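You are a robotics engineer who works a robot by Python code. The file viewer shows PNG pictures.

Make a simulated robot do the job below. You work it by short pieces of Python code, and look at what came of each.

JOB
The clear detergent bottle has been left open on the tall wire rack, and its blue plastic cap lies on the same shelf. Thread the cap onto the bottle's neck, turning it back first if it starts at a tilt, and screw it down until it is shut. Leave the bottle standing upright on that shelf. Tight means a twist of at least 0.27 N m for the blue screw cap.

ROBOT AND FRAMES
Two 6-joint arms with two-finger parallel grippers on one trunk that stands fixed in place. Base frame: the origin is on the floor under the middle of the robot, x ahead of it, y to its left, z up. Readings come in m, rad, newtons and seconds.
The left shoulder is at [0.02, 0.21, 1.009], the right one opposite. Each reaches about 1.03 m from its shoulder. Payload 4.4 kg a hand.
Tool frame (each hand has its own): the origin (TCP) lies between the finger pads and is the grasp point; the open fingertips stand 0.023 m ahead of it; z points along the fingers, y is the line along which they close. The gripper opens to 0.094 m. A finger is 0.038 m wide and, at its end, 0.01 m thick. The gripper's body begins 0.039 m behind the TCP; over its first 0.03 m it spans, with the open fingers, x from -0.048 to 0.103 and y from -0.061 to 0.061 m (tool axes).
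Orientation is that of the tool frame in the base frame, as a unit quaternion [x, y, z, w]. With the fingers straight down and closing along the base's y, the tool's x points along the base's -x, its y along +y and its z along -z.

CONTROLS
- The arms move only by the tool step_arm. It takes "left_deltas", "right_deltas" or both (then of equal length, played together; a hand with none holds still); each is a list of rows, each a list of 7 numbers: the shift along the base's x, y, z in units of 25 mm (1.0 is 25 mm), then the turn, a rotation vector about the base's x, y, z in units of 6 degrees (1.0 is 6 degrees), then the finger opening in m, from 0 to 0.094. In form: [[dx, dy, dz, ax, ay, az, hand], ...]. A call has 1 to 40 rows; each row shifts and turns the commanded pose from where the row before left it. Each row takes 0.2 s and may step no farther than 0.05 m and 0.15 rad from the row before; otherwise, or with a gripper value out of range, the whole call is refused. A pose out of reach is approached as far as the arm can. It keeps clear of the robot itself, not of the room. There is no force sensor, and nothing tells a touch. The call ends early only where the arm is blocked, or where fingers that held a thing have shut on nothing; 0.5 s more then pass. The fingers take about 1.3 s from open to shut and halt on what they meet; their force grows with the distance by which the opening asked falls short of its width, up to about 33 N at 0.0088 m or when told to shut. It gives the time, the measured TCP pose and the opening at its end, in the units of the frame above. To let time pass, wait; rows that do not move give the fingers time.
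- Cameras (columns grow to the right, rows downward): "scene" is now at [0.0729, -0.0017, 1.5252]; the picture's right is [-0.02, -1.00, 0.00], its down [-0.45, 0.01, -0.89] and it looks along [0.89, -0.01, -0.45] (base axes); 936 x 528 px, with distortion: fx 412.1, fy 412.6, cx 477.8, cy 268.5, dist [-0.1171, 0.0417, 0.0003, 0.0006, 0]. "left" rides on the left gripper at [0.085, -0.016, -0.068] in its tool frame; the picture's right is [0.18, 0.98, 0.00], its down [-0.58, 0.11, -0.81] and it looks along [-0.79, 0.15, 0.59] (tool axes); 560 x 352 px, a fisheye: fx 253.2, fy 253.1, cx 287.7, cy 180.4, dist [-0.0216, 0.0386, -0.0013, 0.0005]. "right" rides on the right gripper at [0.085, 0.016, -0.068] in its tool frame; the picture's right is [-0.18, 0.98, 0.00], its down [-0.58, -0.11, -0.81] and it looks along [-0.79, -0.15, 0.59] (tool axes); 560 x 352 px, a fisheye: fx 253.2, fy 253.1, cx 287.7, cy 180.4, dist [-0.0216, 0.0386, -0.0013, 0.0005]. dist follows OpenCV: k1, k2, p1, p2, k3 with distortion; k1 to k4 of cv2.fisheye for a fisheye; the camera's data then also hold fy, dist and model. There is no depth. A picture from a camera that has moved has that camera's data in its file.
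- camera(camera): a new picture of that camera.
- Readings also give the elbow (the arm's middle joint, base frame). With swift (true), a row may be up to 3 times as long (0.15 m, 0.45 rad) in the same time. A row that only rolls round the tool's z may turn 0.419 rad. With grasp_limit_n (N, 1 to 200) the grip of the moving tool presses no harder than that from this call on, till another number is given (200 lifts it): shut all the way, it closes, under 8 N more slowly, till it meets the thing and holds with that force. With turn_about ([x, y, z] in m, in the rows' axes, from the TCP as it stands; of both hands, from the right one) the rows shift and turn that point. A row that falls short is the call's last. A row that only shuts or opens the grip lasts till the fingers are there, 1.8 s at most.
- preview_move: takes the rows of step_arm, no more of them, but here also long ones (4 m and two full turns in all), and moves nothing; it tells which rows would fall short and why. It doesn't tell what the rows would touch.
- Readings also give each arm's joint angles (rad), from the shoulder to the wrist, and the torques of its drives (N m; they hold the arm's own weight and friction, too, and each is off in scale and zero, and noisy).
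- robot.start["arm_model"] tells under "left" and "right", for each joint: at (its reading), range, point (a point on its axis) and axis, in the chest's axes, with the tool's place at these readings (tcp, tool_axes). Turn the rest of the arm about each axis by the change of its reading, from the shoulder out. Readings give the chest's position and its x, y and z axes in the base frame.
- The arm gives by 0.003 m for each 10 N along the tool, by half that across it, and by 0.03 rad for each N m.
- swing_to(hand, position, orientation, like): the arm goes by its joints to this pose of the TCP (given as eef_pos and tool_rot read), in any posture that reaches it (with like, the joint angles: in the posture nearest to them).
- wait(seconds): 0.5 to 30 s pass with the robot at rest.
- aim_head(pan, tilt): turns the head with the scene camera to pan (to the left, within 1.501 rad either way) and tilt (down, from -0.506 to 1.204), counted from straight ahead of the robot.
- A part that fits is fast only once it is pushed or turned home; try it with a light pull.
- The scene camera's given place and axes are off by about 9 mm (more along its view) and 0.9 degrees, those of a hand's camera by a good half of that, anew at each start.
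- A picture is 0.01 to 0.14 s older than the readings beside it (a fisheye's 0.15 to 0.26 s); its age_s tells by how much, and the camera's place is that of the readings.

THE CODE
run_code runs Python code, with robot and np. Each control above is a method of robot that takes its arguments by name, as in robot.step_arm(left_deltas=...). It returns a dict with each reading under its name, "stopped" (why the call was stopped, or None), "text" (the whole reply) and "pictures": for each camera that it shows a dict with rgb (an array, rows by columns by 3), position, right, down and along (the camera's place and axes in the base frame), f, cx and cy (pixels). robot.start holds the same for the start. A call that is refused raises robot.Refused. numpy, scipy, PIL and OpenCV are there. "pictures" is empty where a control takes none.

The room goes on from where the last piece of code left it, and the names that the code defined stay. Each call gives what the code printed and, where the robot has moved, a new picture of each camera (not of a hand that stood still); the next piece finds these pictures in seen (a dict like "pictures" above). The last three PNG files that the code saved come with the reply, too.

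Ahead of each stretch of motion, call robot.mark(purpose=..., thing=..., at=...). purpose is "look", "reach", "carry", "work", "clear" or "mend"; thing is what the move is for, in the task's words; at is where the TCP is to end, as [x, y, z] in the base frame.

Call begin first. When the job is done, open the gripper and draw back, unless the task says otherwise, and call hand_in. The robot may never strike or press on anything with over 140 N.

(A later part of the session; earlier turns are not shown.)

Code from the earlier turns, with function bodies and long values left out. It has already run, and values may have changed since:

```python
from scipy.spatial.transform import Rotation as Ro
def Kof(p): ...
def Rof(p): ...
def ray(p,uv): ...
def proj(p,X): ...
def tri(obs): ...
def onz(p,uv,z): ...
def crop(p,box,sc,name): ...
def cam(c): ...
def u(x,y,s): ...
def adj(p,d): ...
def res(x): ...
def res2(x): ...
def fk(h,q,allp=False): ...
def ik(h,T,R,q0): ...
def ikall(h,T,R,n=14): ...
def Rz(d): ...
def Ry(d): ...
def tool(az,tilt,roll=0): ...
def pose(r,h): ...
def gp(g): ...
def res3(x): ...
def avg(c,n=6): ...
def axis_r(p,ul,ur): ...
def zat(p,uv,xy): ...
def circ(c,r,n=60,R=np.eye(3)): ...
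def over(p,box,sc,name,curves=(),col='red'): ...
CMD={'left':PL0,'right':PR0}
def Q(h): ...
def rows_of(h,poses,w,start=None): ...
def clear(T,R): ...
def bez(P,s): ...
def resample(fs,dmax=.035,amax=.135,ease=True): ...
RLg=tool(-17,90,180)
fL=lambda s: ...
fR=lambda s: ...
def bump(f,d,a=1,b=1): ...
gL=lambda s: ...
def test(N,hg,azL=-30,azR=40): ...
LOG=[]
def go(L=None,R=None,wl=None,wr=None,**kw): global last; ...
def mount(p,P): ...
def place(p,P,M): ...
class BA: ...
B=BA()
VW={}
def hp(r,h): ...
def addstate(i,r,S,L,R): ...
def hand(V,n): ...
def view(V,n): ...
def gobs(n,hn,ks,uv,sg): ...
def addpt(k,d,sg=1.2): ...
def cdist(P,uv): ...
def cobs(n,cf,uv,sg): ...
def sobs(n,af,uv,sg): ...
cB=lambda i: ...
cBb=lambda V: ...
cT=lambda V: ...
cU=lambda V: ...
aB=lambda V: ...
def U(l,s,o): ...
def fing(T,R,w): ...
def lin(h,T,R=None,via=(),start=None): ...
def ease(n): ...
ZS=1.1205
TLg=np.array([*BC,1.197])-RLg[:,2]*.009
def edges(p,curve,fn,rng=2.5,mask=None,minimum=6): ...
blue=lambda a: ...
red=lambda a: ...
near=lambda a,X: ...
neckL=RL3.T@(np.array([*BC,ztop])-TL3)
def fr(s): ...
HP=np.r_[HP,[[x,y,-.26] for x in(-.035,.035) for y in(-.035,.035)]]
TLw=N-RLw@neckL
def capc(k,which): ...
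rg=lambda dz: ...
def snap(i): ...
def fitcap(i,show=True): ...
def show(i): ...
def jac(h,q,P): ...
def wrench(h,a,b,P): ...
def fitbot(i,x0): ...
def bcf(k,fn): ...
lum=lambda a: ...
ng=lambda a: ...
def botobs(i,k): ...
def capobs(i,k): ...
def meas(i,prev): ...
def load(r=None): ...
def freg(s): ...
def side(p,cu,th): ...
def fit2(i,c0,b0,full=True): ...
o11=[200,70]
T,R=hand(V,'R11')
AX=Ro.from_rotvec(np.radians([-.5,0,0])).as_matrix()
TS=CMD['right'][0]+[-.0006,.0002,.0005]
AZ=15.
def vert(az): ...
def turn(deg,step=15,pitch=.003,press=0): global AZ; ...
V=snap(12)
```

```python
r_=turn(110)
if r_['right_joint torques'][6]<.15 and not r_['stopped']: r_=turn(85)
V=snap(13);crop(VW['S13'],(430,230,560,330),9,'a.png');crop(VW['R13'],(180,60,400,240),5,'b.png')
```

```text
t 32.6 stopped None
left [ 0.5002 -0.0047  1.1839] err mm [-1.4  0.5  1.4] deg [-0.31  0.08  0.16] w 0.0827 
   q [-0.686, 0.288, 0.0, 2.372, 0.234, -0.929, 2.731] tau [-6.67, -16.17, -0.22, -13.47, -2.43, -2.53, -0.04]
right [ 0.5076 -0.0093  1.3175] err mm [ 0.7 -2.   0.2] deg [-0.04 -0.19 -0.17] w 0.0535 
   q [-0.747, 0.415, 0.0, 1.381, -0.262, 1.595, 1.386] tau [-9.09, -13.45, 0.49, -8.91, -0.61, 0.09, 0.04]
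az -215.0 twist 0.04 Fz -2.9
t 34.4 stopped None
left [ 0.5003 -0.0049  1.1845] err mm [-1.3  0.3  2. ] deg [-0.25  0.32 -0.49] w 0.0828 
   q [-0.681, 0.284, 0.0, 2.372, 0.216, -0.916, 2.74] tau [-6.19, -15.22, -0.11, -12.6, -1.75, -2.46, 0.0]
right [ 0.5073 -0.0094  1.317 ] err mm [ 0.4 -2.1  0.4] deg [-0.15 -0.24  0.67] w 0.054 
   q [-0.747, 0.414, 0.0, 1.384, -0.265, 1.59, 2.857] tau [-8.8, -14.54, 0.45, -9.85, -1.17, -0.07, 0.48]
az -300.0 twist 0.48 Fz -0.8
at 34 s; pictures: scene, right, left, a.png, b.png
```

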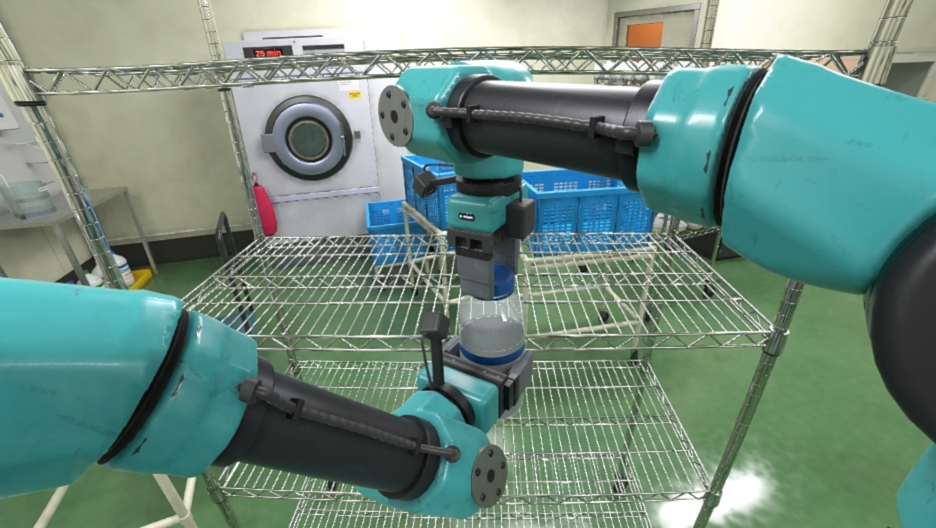

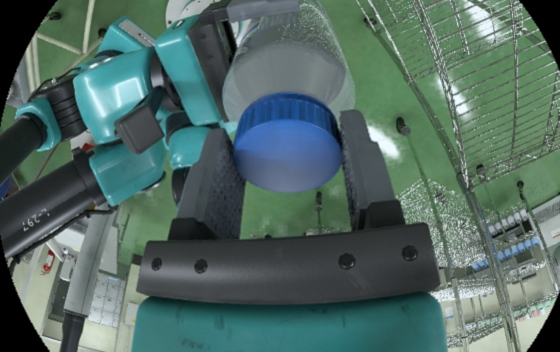

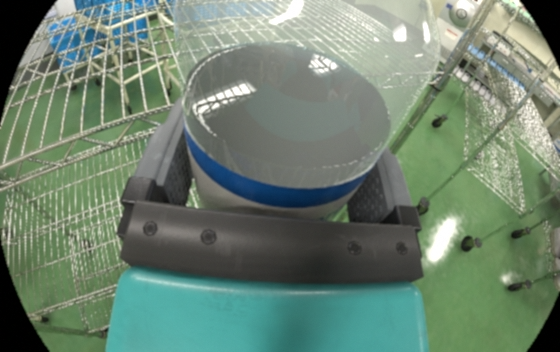

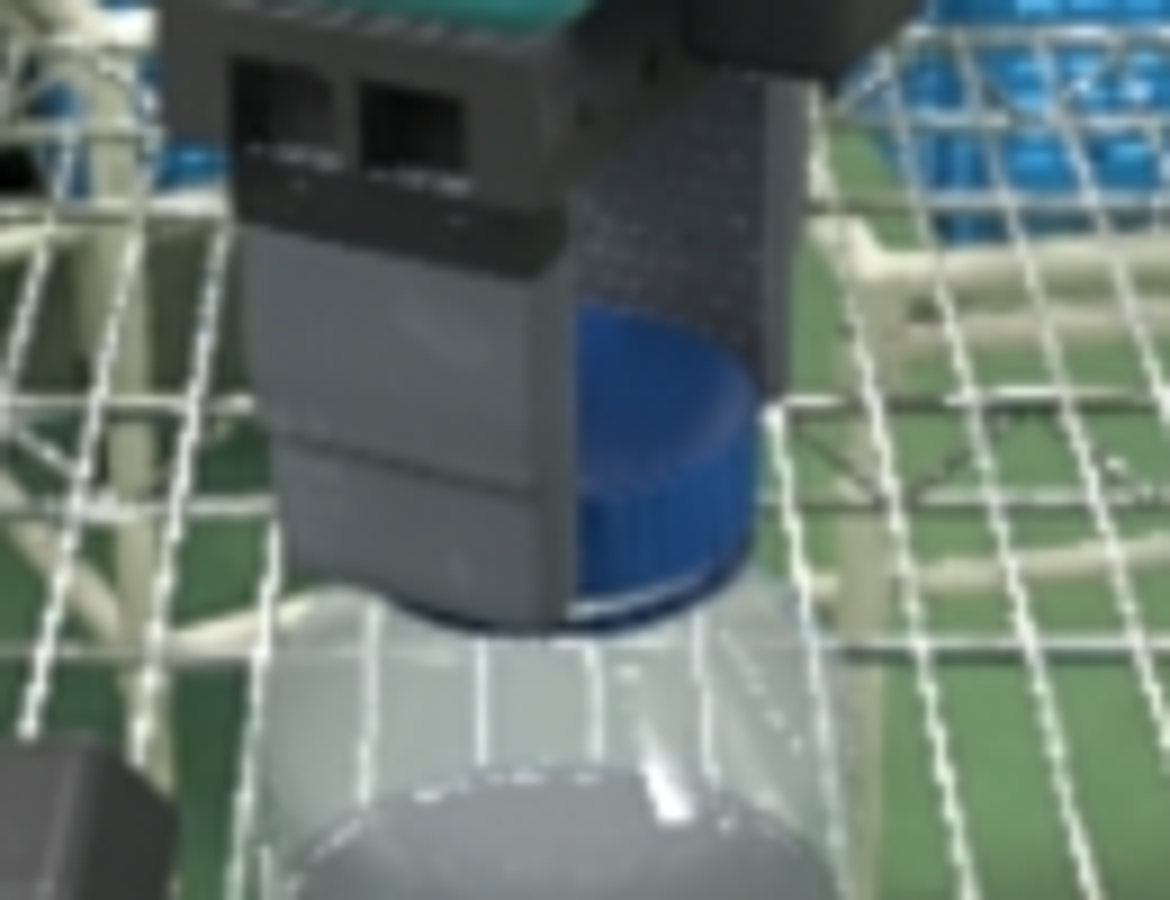

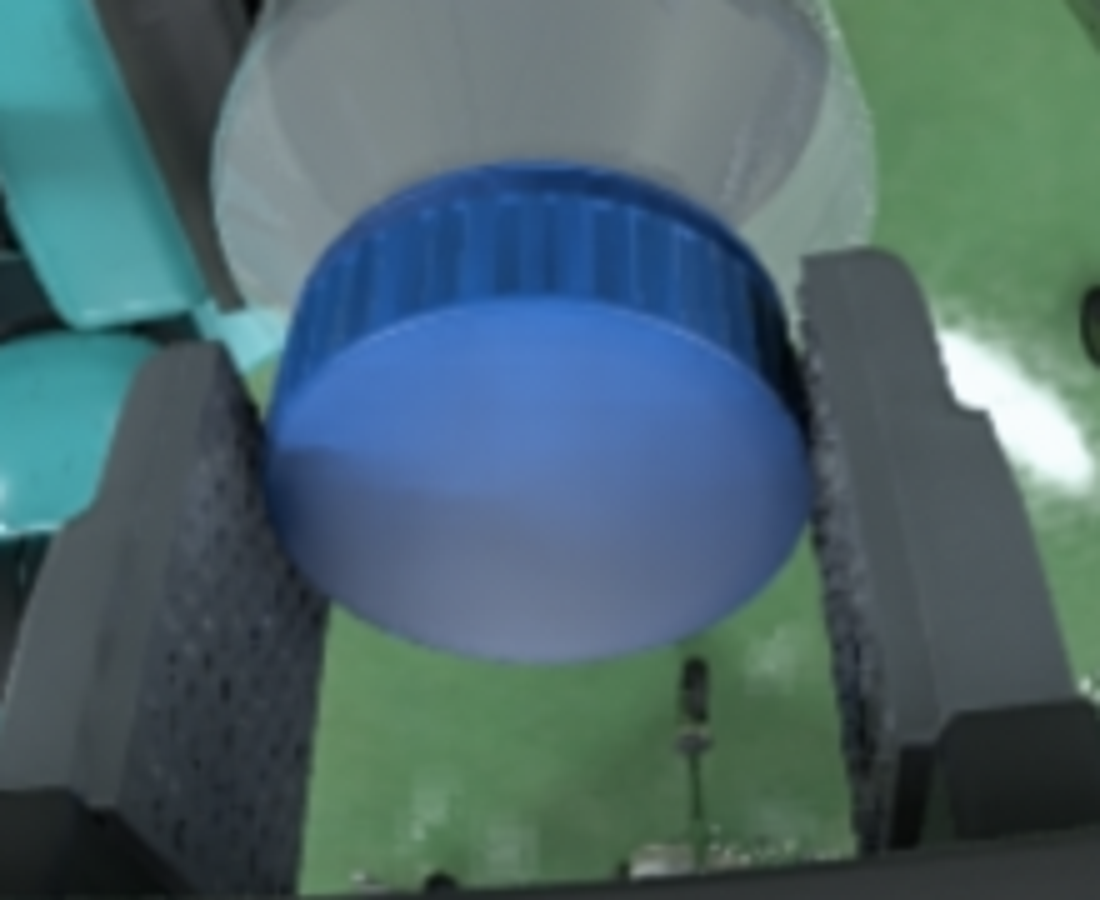

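```python
robot.mark(purpose='clear',thing='blue cap',at=[.43,-.25,1.42])
go(None,[CMD['right']],None,.08)
V=snap(14)
fit2(14,[.507,-.0078,1.307,-.01,0],[.507,-.0078,1.303,-.01,0])
crop(VW['R14'],(200,70,380,210),7,'c.png')
```

```text
t 35.2 stopped None
left [ 0.5011 -0.0056  1.1838] err mm [-0.5 -0.4  1.3] deg [-0.04  0.18  0.08] w 0.0827 
   q [-0.686, 0.286, 0.0, 2.368, 0.239, -0.922, 2.724] tau [-5.79, -15.19, -0.06, -11.8, -2.17, -1.97, 0.02]
right [ 0.5077 -0.0091  1.3164] err mm [ 0.8 -1.8 -0.2] deg [-0.25 -0.3   0.36] w 0.0799 
   q [-0.747, 0.414, 0.0, 1.386, -0.265, 1.59, 2.866] tau [-8.77, -13.9, 0.61, -10.49, -1.19, -0.06, -0.02]
cost 24.47161795312424 {'t0': 0.4, 't1': 0.5, 't2': 0.3, 't3': 0.7, 't4': 0.5, 't5': 0.3, 't6': 0.5, 't7': 0.3, 't8': 0.5, 't9': 0.2}
c14 [ 0.5075 -0.0078  1.306 ] [-1.86 -0.15] [0.44 0.3 ]
b14 [ 0.5075 -0.0078  1.3025] [-0.83  0.1 ] [0.24 0.26]
cap top - TCP [ 0.0002 -0.0005 -0.01  ] cap top - neck [-0.     -0.      0.0035]
at 35 s; pictures: scene, right, left, a.png, b.png, c.png
```

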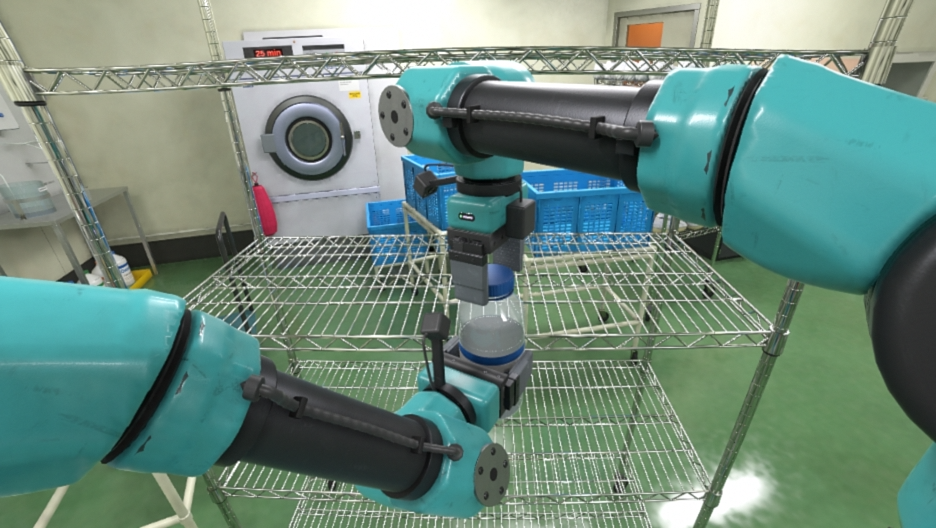

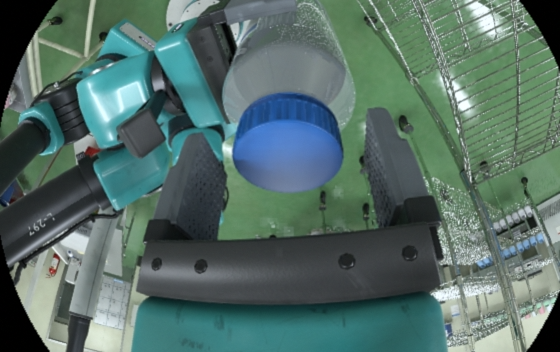

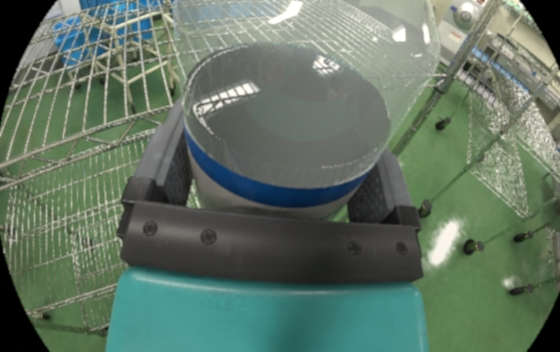

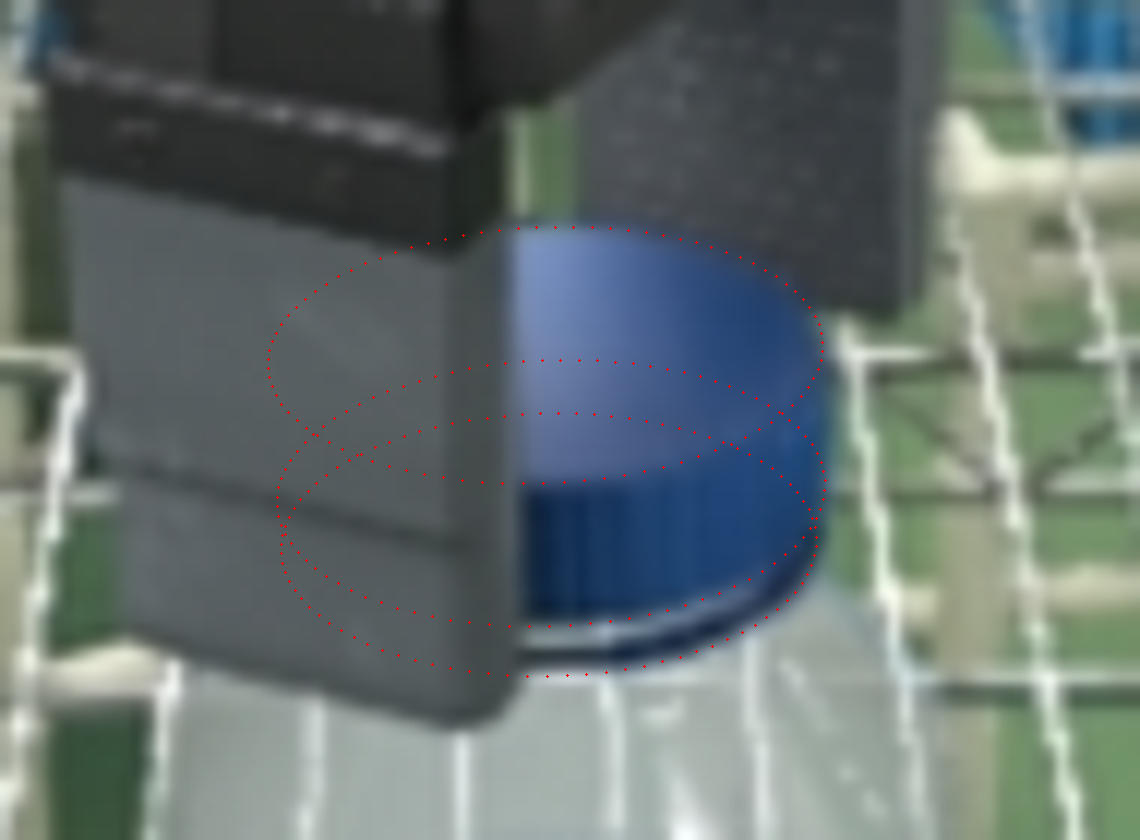

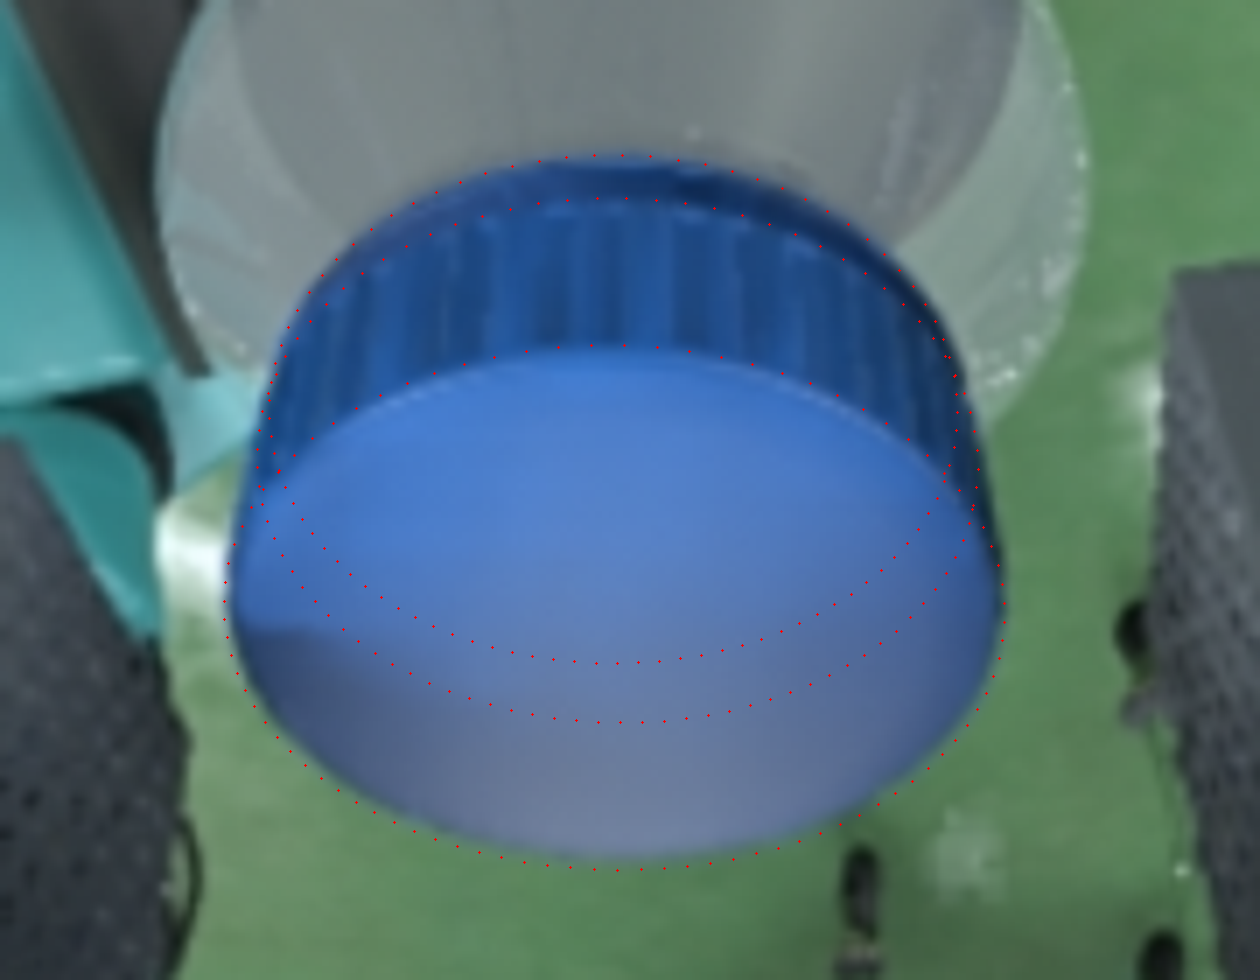

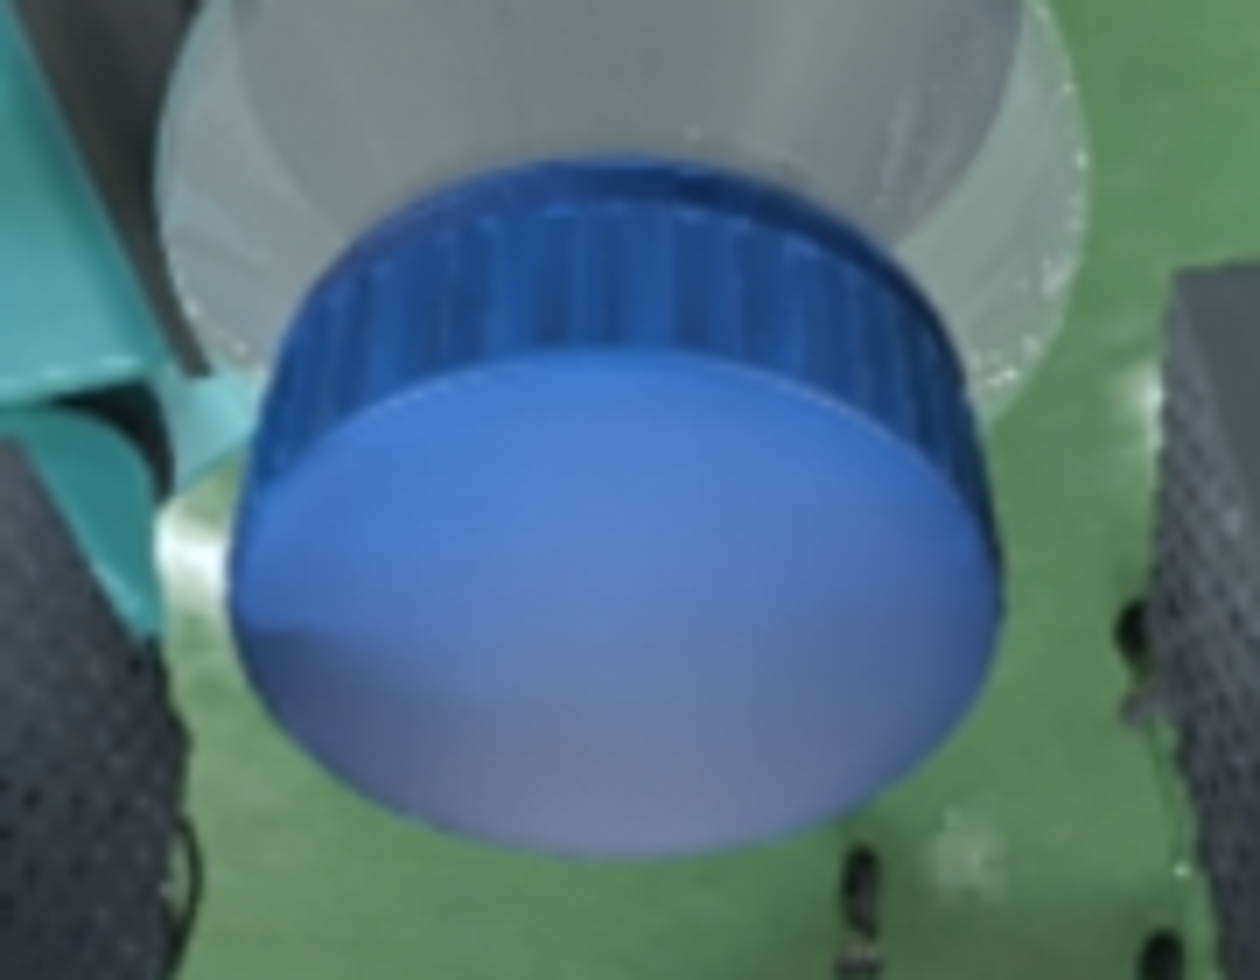

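```python
TR_,RR_=CMD['right'];TRe=np.array([.44,-.25,1.40])
fr=lin('right',TRe,None,[TR_+[0,0,.07],TR_+[-.01,-.03,.09]])
RLd=tool(-17,89.2,180);TLd=TLg+[0,0,.002]
fl=lin('left',TLd,RLd,[TLw+[.02,.02,.075],TLw+[.15,.06,.065],TLg+[-.03,.01,.03],TLg+[0,0,.04]])
nl=24;lag=4
pl=[CMD['left']]*lag+[fl(s) for s in ease(nl)];pr=[fr(s) for s in ease(11)];pr+=[pr[-1]]*(len(pl)-len(pr))
qa=Q('left');ok=True
for a,b in zip(pl,pr):
    n_=a[0]+a[1]@neckL+[0,0,.005];Bp=b[0]+HP@b[1].T
    d=np.hypot(np.maximum(np.linalg.norm(Bp[:,:2]-n_[:2],axis=1)-.028,0),np.maximum(Bp[:,2]-n_[2],0)).min()
    db=np.hypot(max(.64-n_[0]-.042,0),max(n_[2]-.2-ZS,0));qa,e=ik('left',*a,qa)
    print(a[0].round(3),round(db,3),b[0].round(3),round(d,3),clear(*b).round(3),qa[4:].round(2))
print(max(np.linalg.norm(r_[:3]) for r_ in rows_of('right',pr,0)+rows_of('left',pl,0)))
print(robot.preview_move(left_deltas=rows_of('left',pl,0),right_deltas=rows_of('right',pr,.094))['text'])
```

```text
[ 0.502 -0.005  1.182] 0.088 [ 0.507 -0.007  1.321] 0.031 [0.197 0.048] [ 0.23 -0.93  2.73]
[ 0.502 -0.005  1.182] 0.088 [ 0.507 -0.008  1.334] 0.032 [0.209 0.049] [ 0.23 -0.93  2.73]
[ 0.502 -0.005  1.182] 0.088 [ 0.506 -0.011  1.35 ] 0.038 [0.225 0.055] [ 0.23 -0.93  2.73]
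[ 0.502 -0.005  1.182] 0.088 [ 0.503 -0.02   1.367] 0.05 [0.241 0.045] [ 0.23 -0.93  2.73]
[ 0.502 -0.005  1.184] 0.087 [ 0.498 -0.036  1.381] 0.059 [0.257 0.042] [ 0.23 -0.92  2.73]
[ 0.504 -0.003  1.19 ] 0.086 [ 0.49  -0.064  1.392] 0.067 [0.269 0.048] [ 0.24 -0.9   2.72]
[ 0.508 -0.001  1.197] 0.082 [ 0.48  -0.104  1.398] 0.087 [0.279 0.058] [ 0.24 -0.87  2.71]
[0.515 0.003 1.206] 0.075 [ 0.467 -0.151  1.401] 0.122 [0.286 0.071] [ 0.25 -0.84  2.7 ]
[0.526 0.008 1.215] 0.066 [ 0.454 -0.198  1.401] 0.129 [0.291 0.084] [ 0.25 -0.8   2.69]
[0.542 0.014 1.223] 0.054 [ 0.444 -0.235  1.4  ] 0.153 [0.295 0.094] [ 0.23 -0.77  2.69]
[0.563 0.02  1.23 ] 0.041 [ 0.44 -0.25  1.4 ] 0.173 [0.296 0.098] [ 0.21 -0.73  2.69]
[0.59  0.027 1.235] 0.037 [ 0.44 -0.25  1.4 ] 0.19 [0.296 0.098] [ 0.18 -0.69  2.7 ]
[0.621 0.034 1.238] 0.04 [ 0.44 -0.25  1.4 ] 0.205 [0.296 0.098] [ 0.15 -0.66  2.72]
[0.656 0.04  1.239] 0.041 [ 0.44 -0.25  1.4 ] 0.225 [0.296 0.098] [ 0.11 -0.62  2.74]
[0.692 0.046 1.239] 0.041 [ 0.44 -0.25  1.4 ] 0.249 [0.296 0.098] [ 0.08 -0.59  2.76]
[0.728 0.051 1.237] 0.039 [ 0.44 -0.25  1.4 ] 0.276 [0.296 0.098] [ 0.05 -0.55  2.78]
[0.762 0.054 1.235] 0.037 [ 0.44 -0.25  1.4 ] 0.302 [0.296 0.098] [ 0.03 -0.51  2.79]
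[0.792 0.056 1.233] 0.035 [ 0.44 -0.25  1.4 ] 0.326 [0.296 0.098] [ 0.02 -0.47  2.8 ]
[0.817 0.058 1.23 ] 0.032 [ 0.44 -0.25  1.4 ] 0.347 [0.296 0.098] [ 0.02 -0.44  2.79]
[0.837 0.058 1.227] 0.029 [ 0.44 -0.25  1.4 ] 0.364 [0.296 0.098] [ 0.03 -0.41  2.78]
[0.852 0.058 1.224] 0.025 [ 0.44 -0.25  1.4 ] 0.377 [0.296 0.098] [ 0.05 -0.39  2.77]
[0.862 0.058 1.22 ] 0.022 [ 0.44 -0.25  1.4 ] 0.385 [0.296 0.098] [ 0.07 -0.38  2.75]
[0.868 0.057 1.215] 0.017 [ 0.44 -0.25  1.4 ] 0.391 [0.296 0.098] [ 0.09 -0.38  2.72]
[0.871 0.057 1.211] 0.013 [ 0.44 -0.25  1.4 ] 0.395 [0.296 0.098] [ 0.11 -0.38  2.71]
[0.872 0.057 1.206] 0.008 [ 0.44 -0.25  1.4 ] 0.398 [0.296 0.098] [ 0.13 -0.39  2.69]
[0.873 0.056 1.203] 0.004 [ 0.44 -0.25  1.4 ] 0.399 [0.296 0.098] [ 0.14 -0.39  2.69]
[0.873 0.056 1.2  ] 0.002 [ 0.44 -0.25  1.4 ] 0.4 [0.296 0.098] [ 0.14 -0.4   2.68]
[0.873 0.056 1.199] 0.001 [ 0.44 -0.25  1.4 ] 0.401 [0.296 0.098] [ 0.14 -0.4   2.68]
1.9723721507109986
every row is in reach
at 35 s; pictures: scene
```

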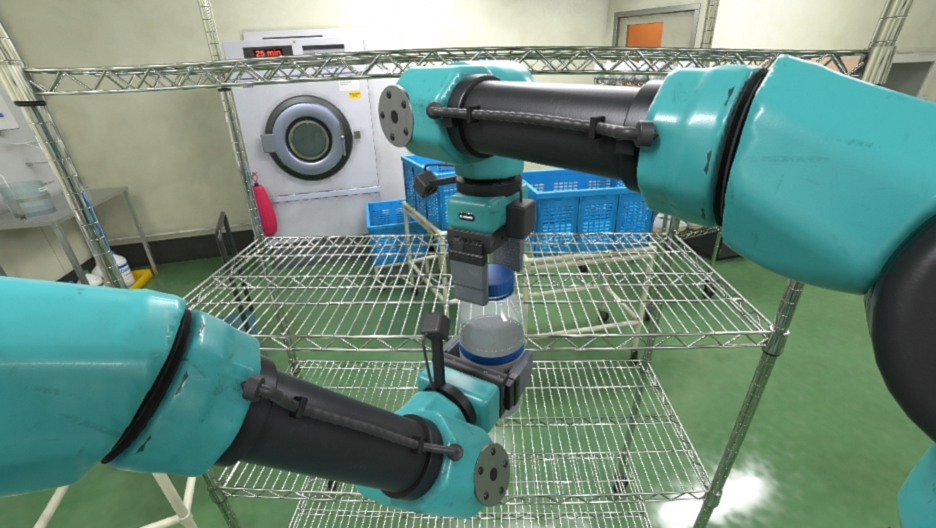

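```python
robot.mark(purpose='carry',thing='capped detergent bottle back to its place on the shelf',at=[float(x) for x in TLg])
pl=pl[:-1]+[(TLg+[0,0,.0015],RLd),(TLg+[0,0,-.0005],RLd),(TLg+[0,0,-.0015],RLd)];pr=pr+[pr[-1]]*2
go(pl,pr,0,.094,grasp_limit_n=30)
print('at pick-up',LOG[2]['left_joint torques'],LOG[2]['left_eef_pos'])
V=snap(15)
cv=[cB(i)(V) for i in(1,2)]
over(view(V,'S15'),(400,160,520,300),9,'a.png',cv);over(view(V,'L15'),(60,0,560,300),2.5,'b.png',cv)
```

```text
t 41.4 stopped None
left [0.871  0.0567 1.1984] err mm [-2.   0.3  2.9] deg [ 0.15  0.16 -0.33] w 0.0827 
   q [-0.332, 0.785, 0.0, 1.299, 0.133, -0.398, 2.688] tau [-11.53, -30.43, -0.06, -11.13, -1.38, -1.01, 0.0]
right [ 0.439  -0.2486  1.3999] err mm [-1.   1.4 -0.1] deg [-0.25 -0.3   0.36] w 0.094 
   q [-0.515, 0.075, 0.0, 1.443, -0.323, 1.792, 2.56] tau [-6.58, -7.04, 0.3, -9.58, -1.21, -0.11, -0.04]
at pick-up [-11.74, -29.63, -0.12, -11.19, -1.47, -0.82, -0.06] [0.8718, 0.0567, 1.1983]
at 41 s; pictures: scene, right, left, a.png, b.png
```

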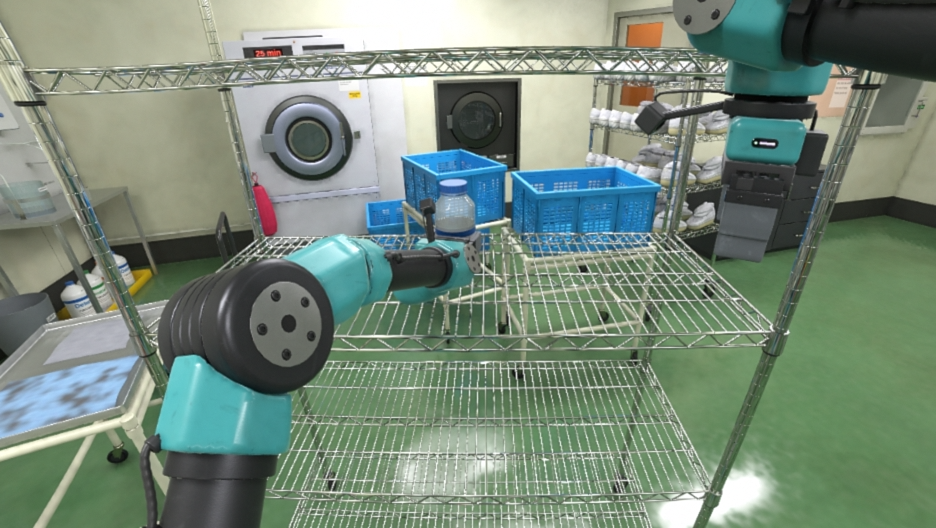

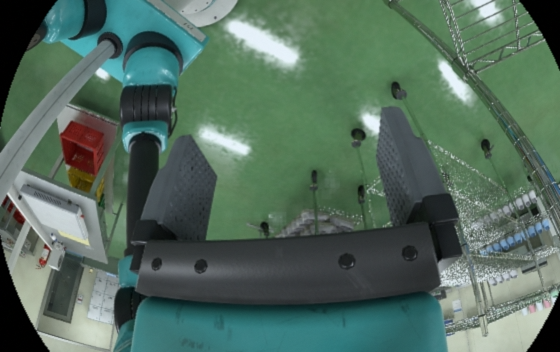

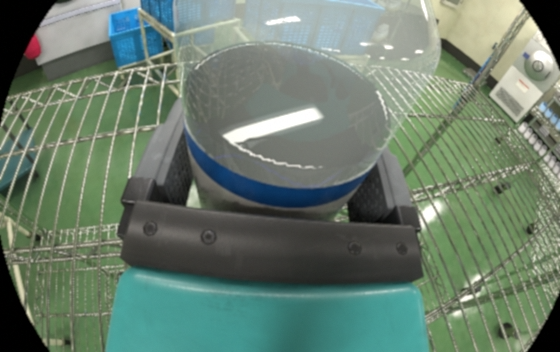

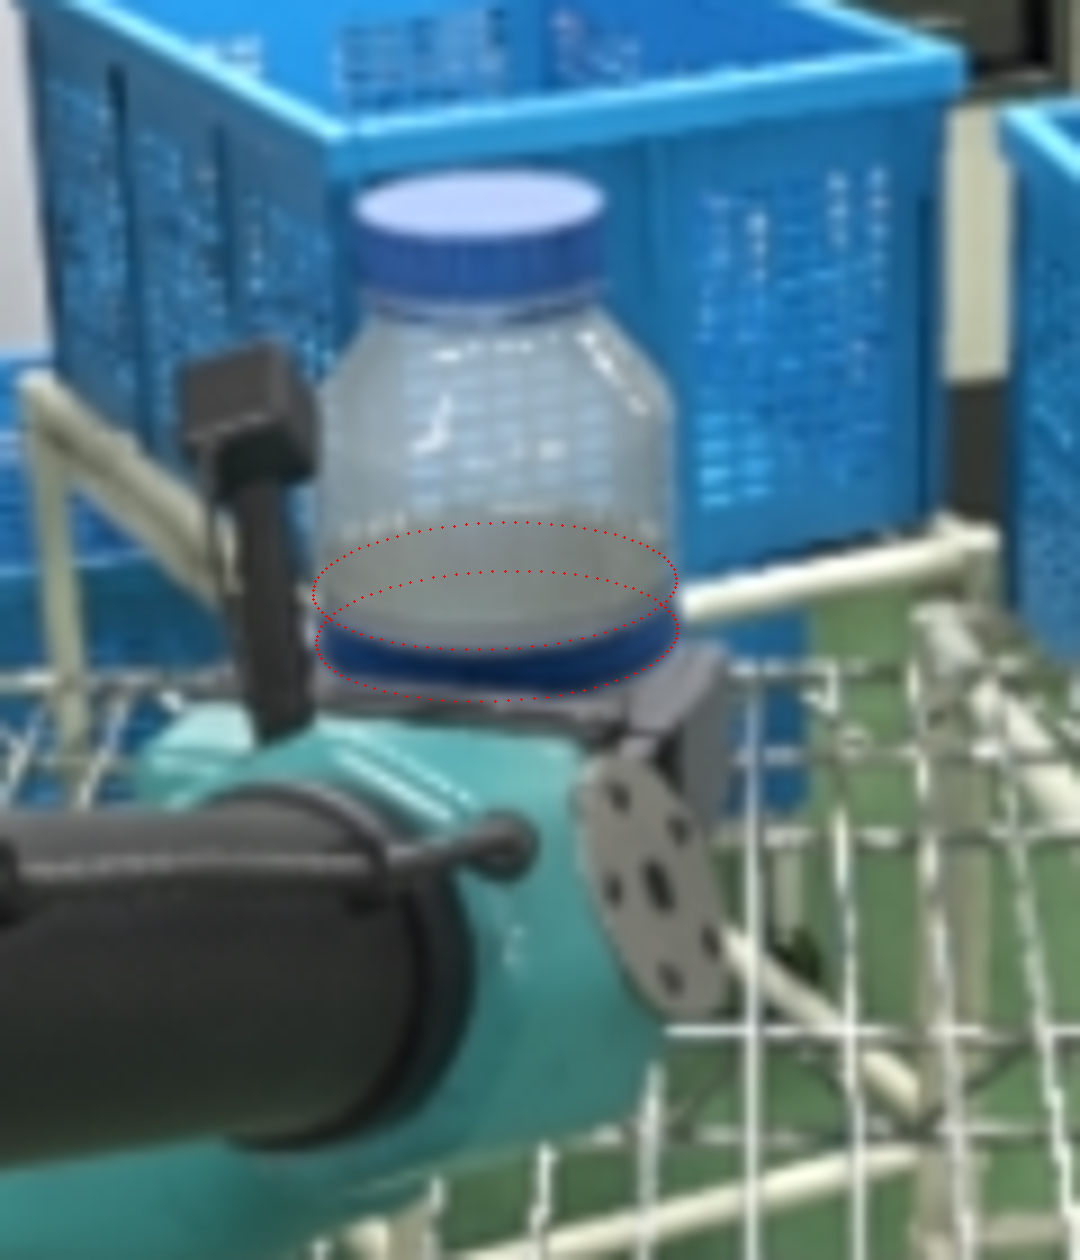

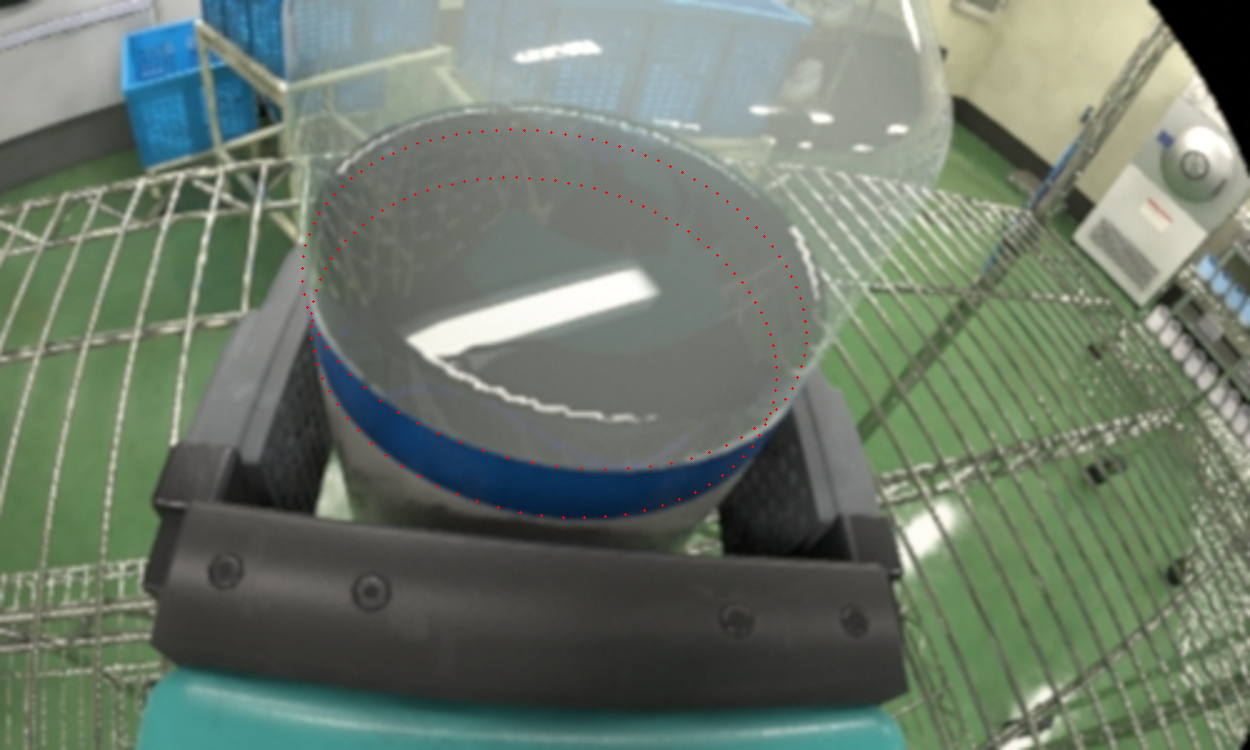

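```python
TLe=np.array([.58,.19,1.24])
robot.mark(purpose='clear',thing='capped detergent bottle',at=[float(x) for x in TLe])
T0_=CMD['left'][0]
fl=lin('left',TLe,None,[T0_-RLg[:,2]*.1+[0,0,.005],T0_-RLg[:,2]*.2+[0,0,.015]])
pl=[CMD['left']]+[fl(s) for s in ease(13)]
t=robot.preview_move(left_deltas=rows_of('left',pl,.094))['text'];print(t)
if t.startswith('every'):
    go(pl,None,.094,None)
    V=snap(16)
    over(view(V,'S16'),(400,160,520,300),9,'a.png',[cB(i)(V) for i in(0,2)]+[cBb(V)]);crop(VW['L16'],(200,0,360,120),8,'b.png')
```

```text
every row is in reach
t 44.8 stopped None
left [0.5778 0.1902 1.2418] err mm [-2.2  0.2  1.8] deg [0.14 0.08 0.17] w 0.094 
   q [-0.311, 0.108, 0.0, 2.22, 0.066, -0.641, 2.754] tau [-5.27, -10.25, -0.2, -10.81, -1.37, -0.85, -0.03]
right [ 0.4389 -0.2485  1.3999] err mm [-1.1  1.5 -0.1] deg [-0.25 -0.3   0.36] w 0.094 
   q [-0.515, 0.075, 0.0, 1.443, -0.323, 1.792, 2.56] tau [-6.87, -7.15, 0.52, -9.24, -1.33, -0.12, -0.02]
at 45 s; pictures: scene, left, a.png, b.png
```

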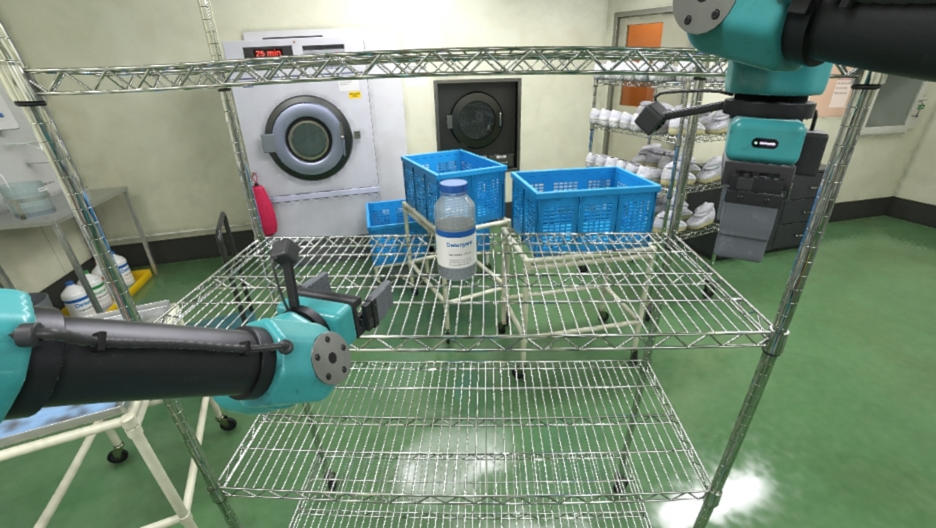

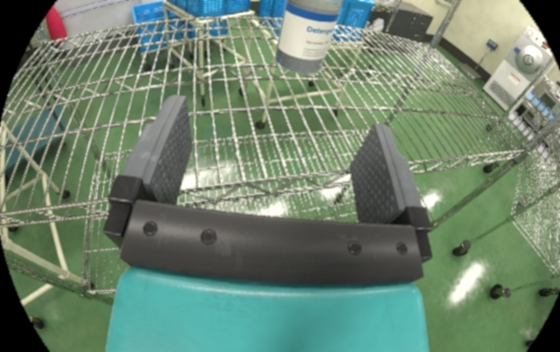

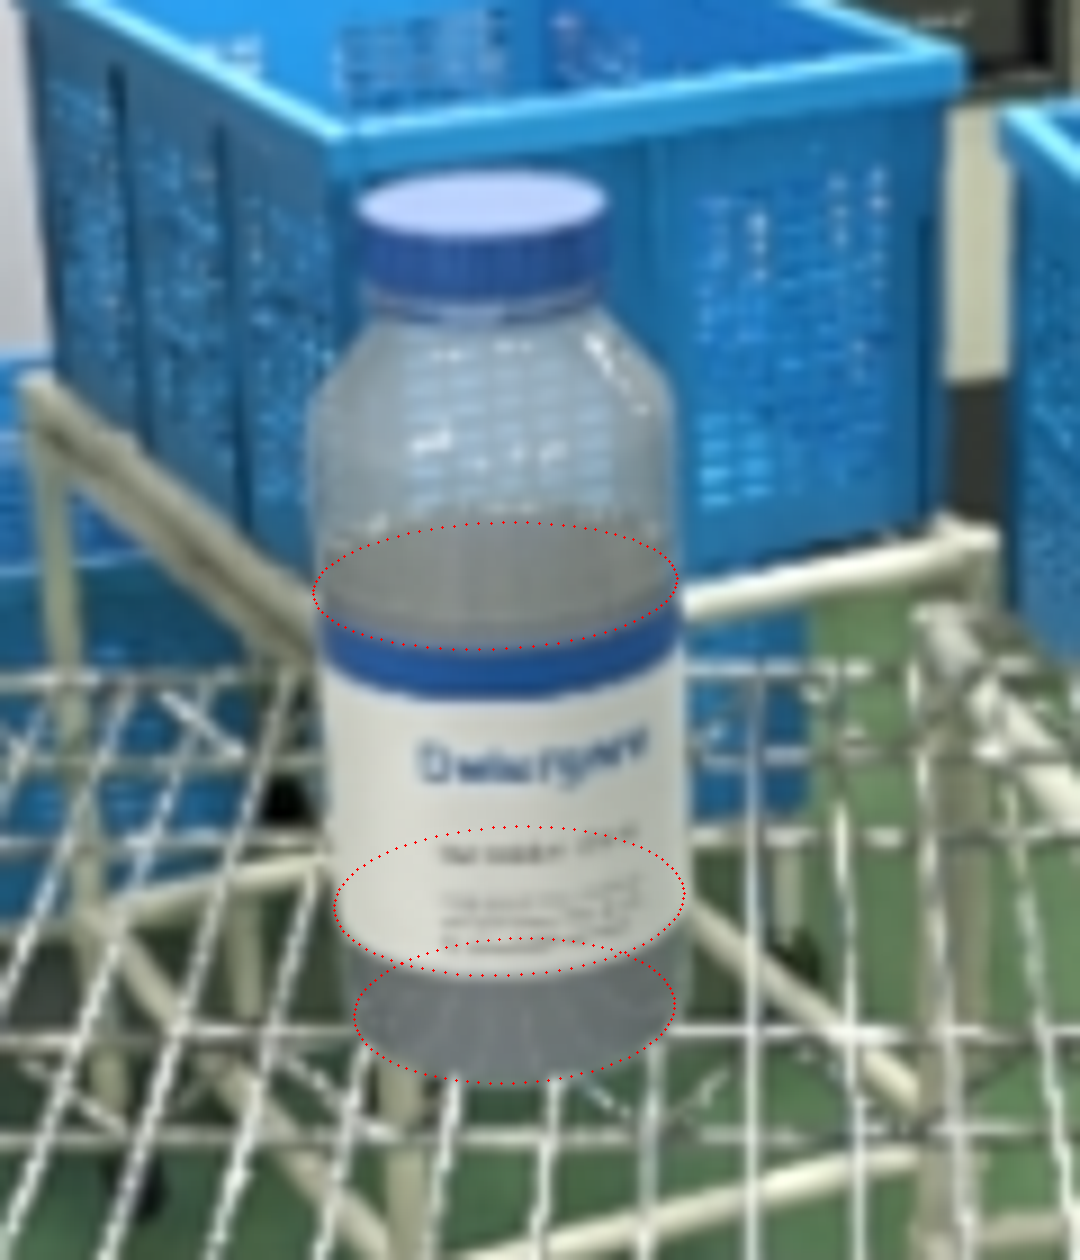

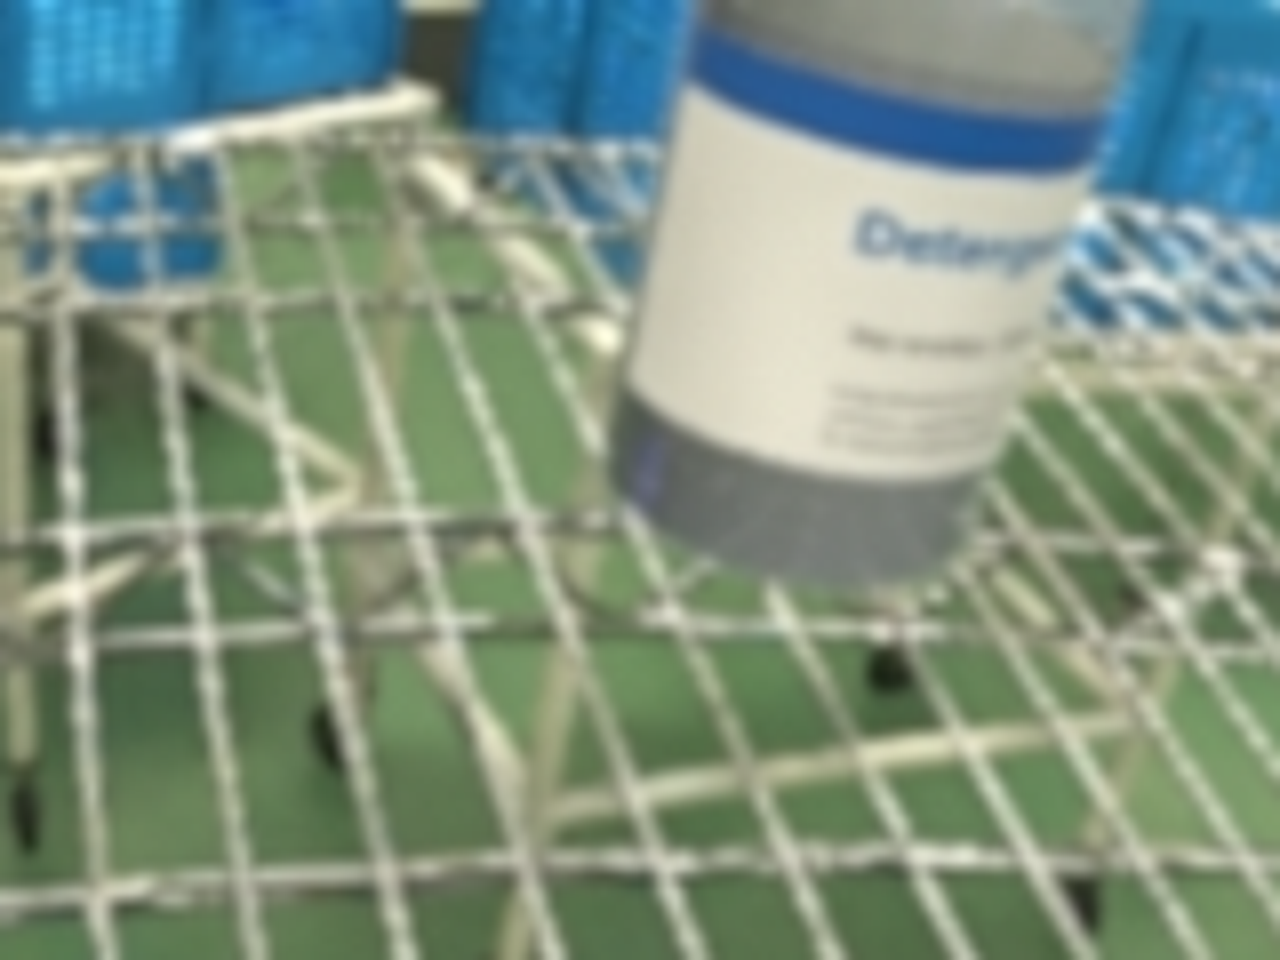

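Request:
hand_in()

```text
Handed in.
```

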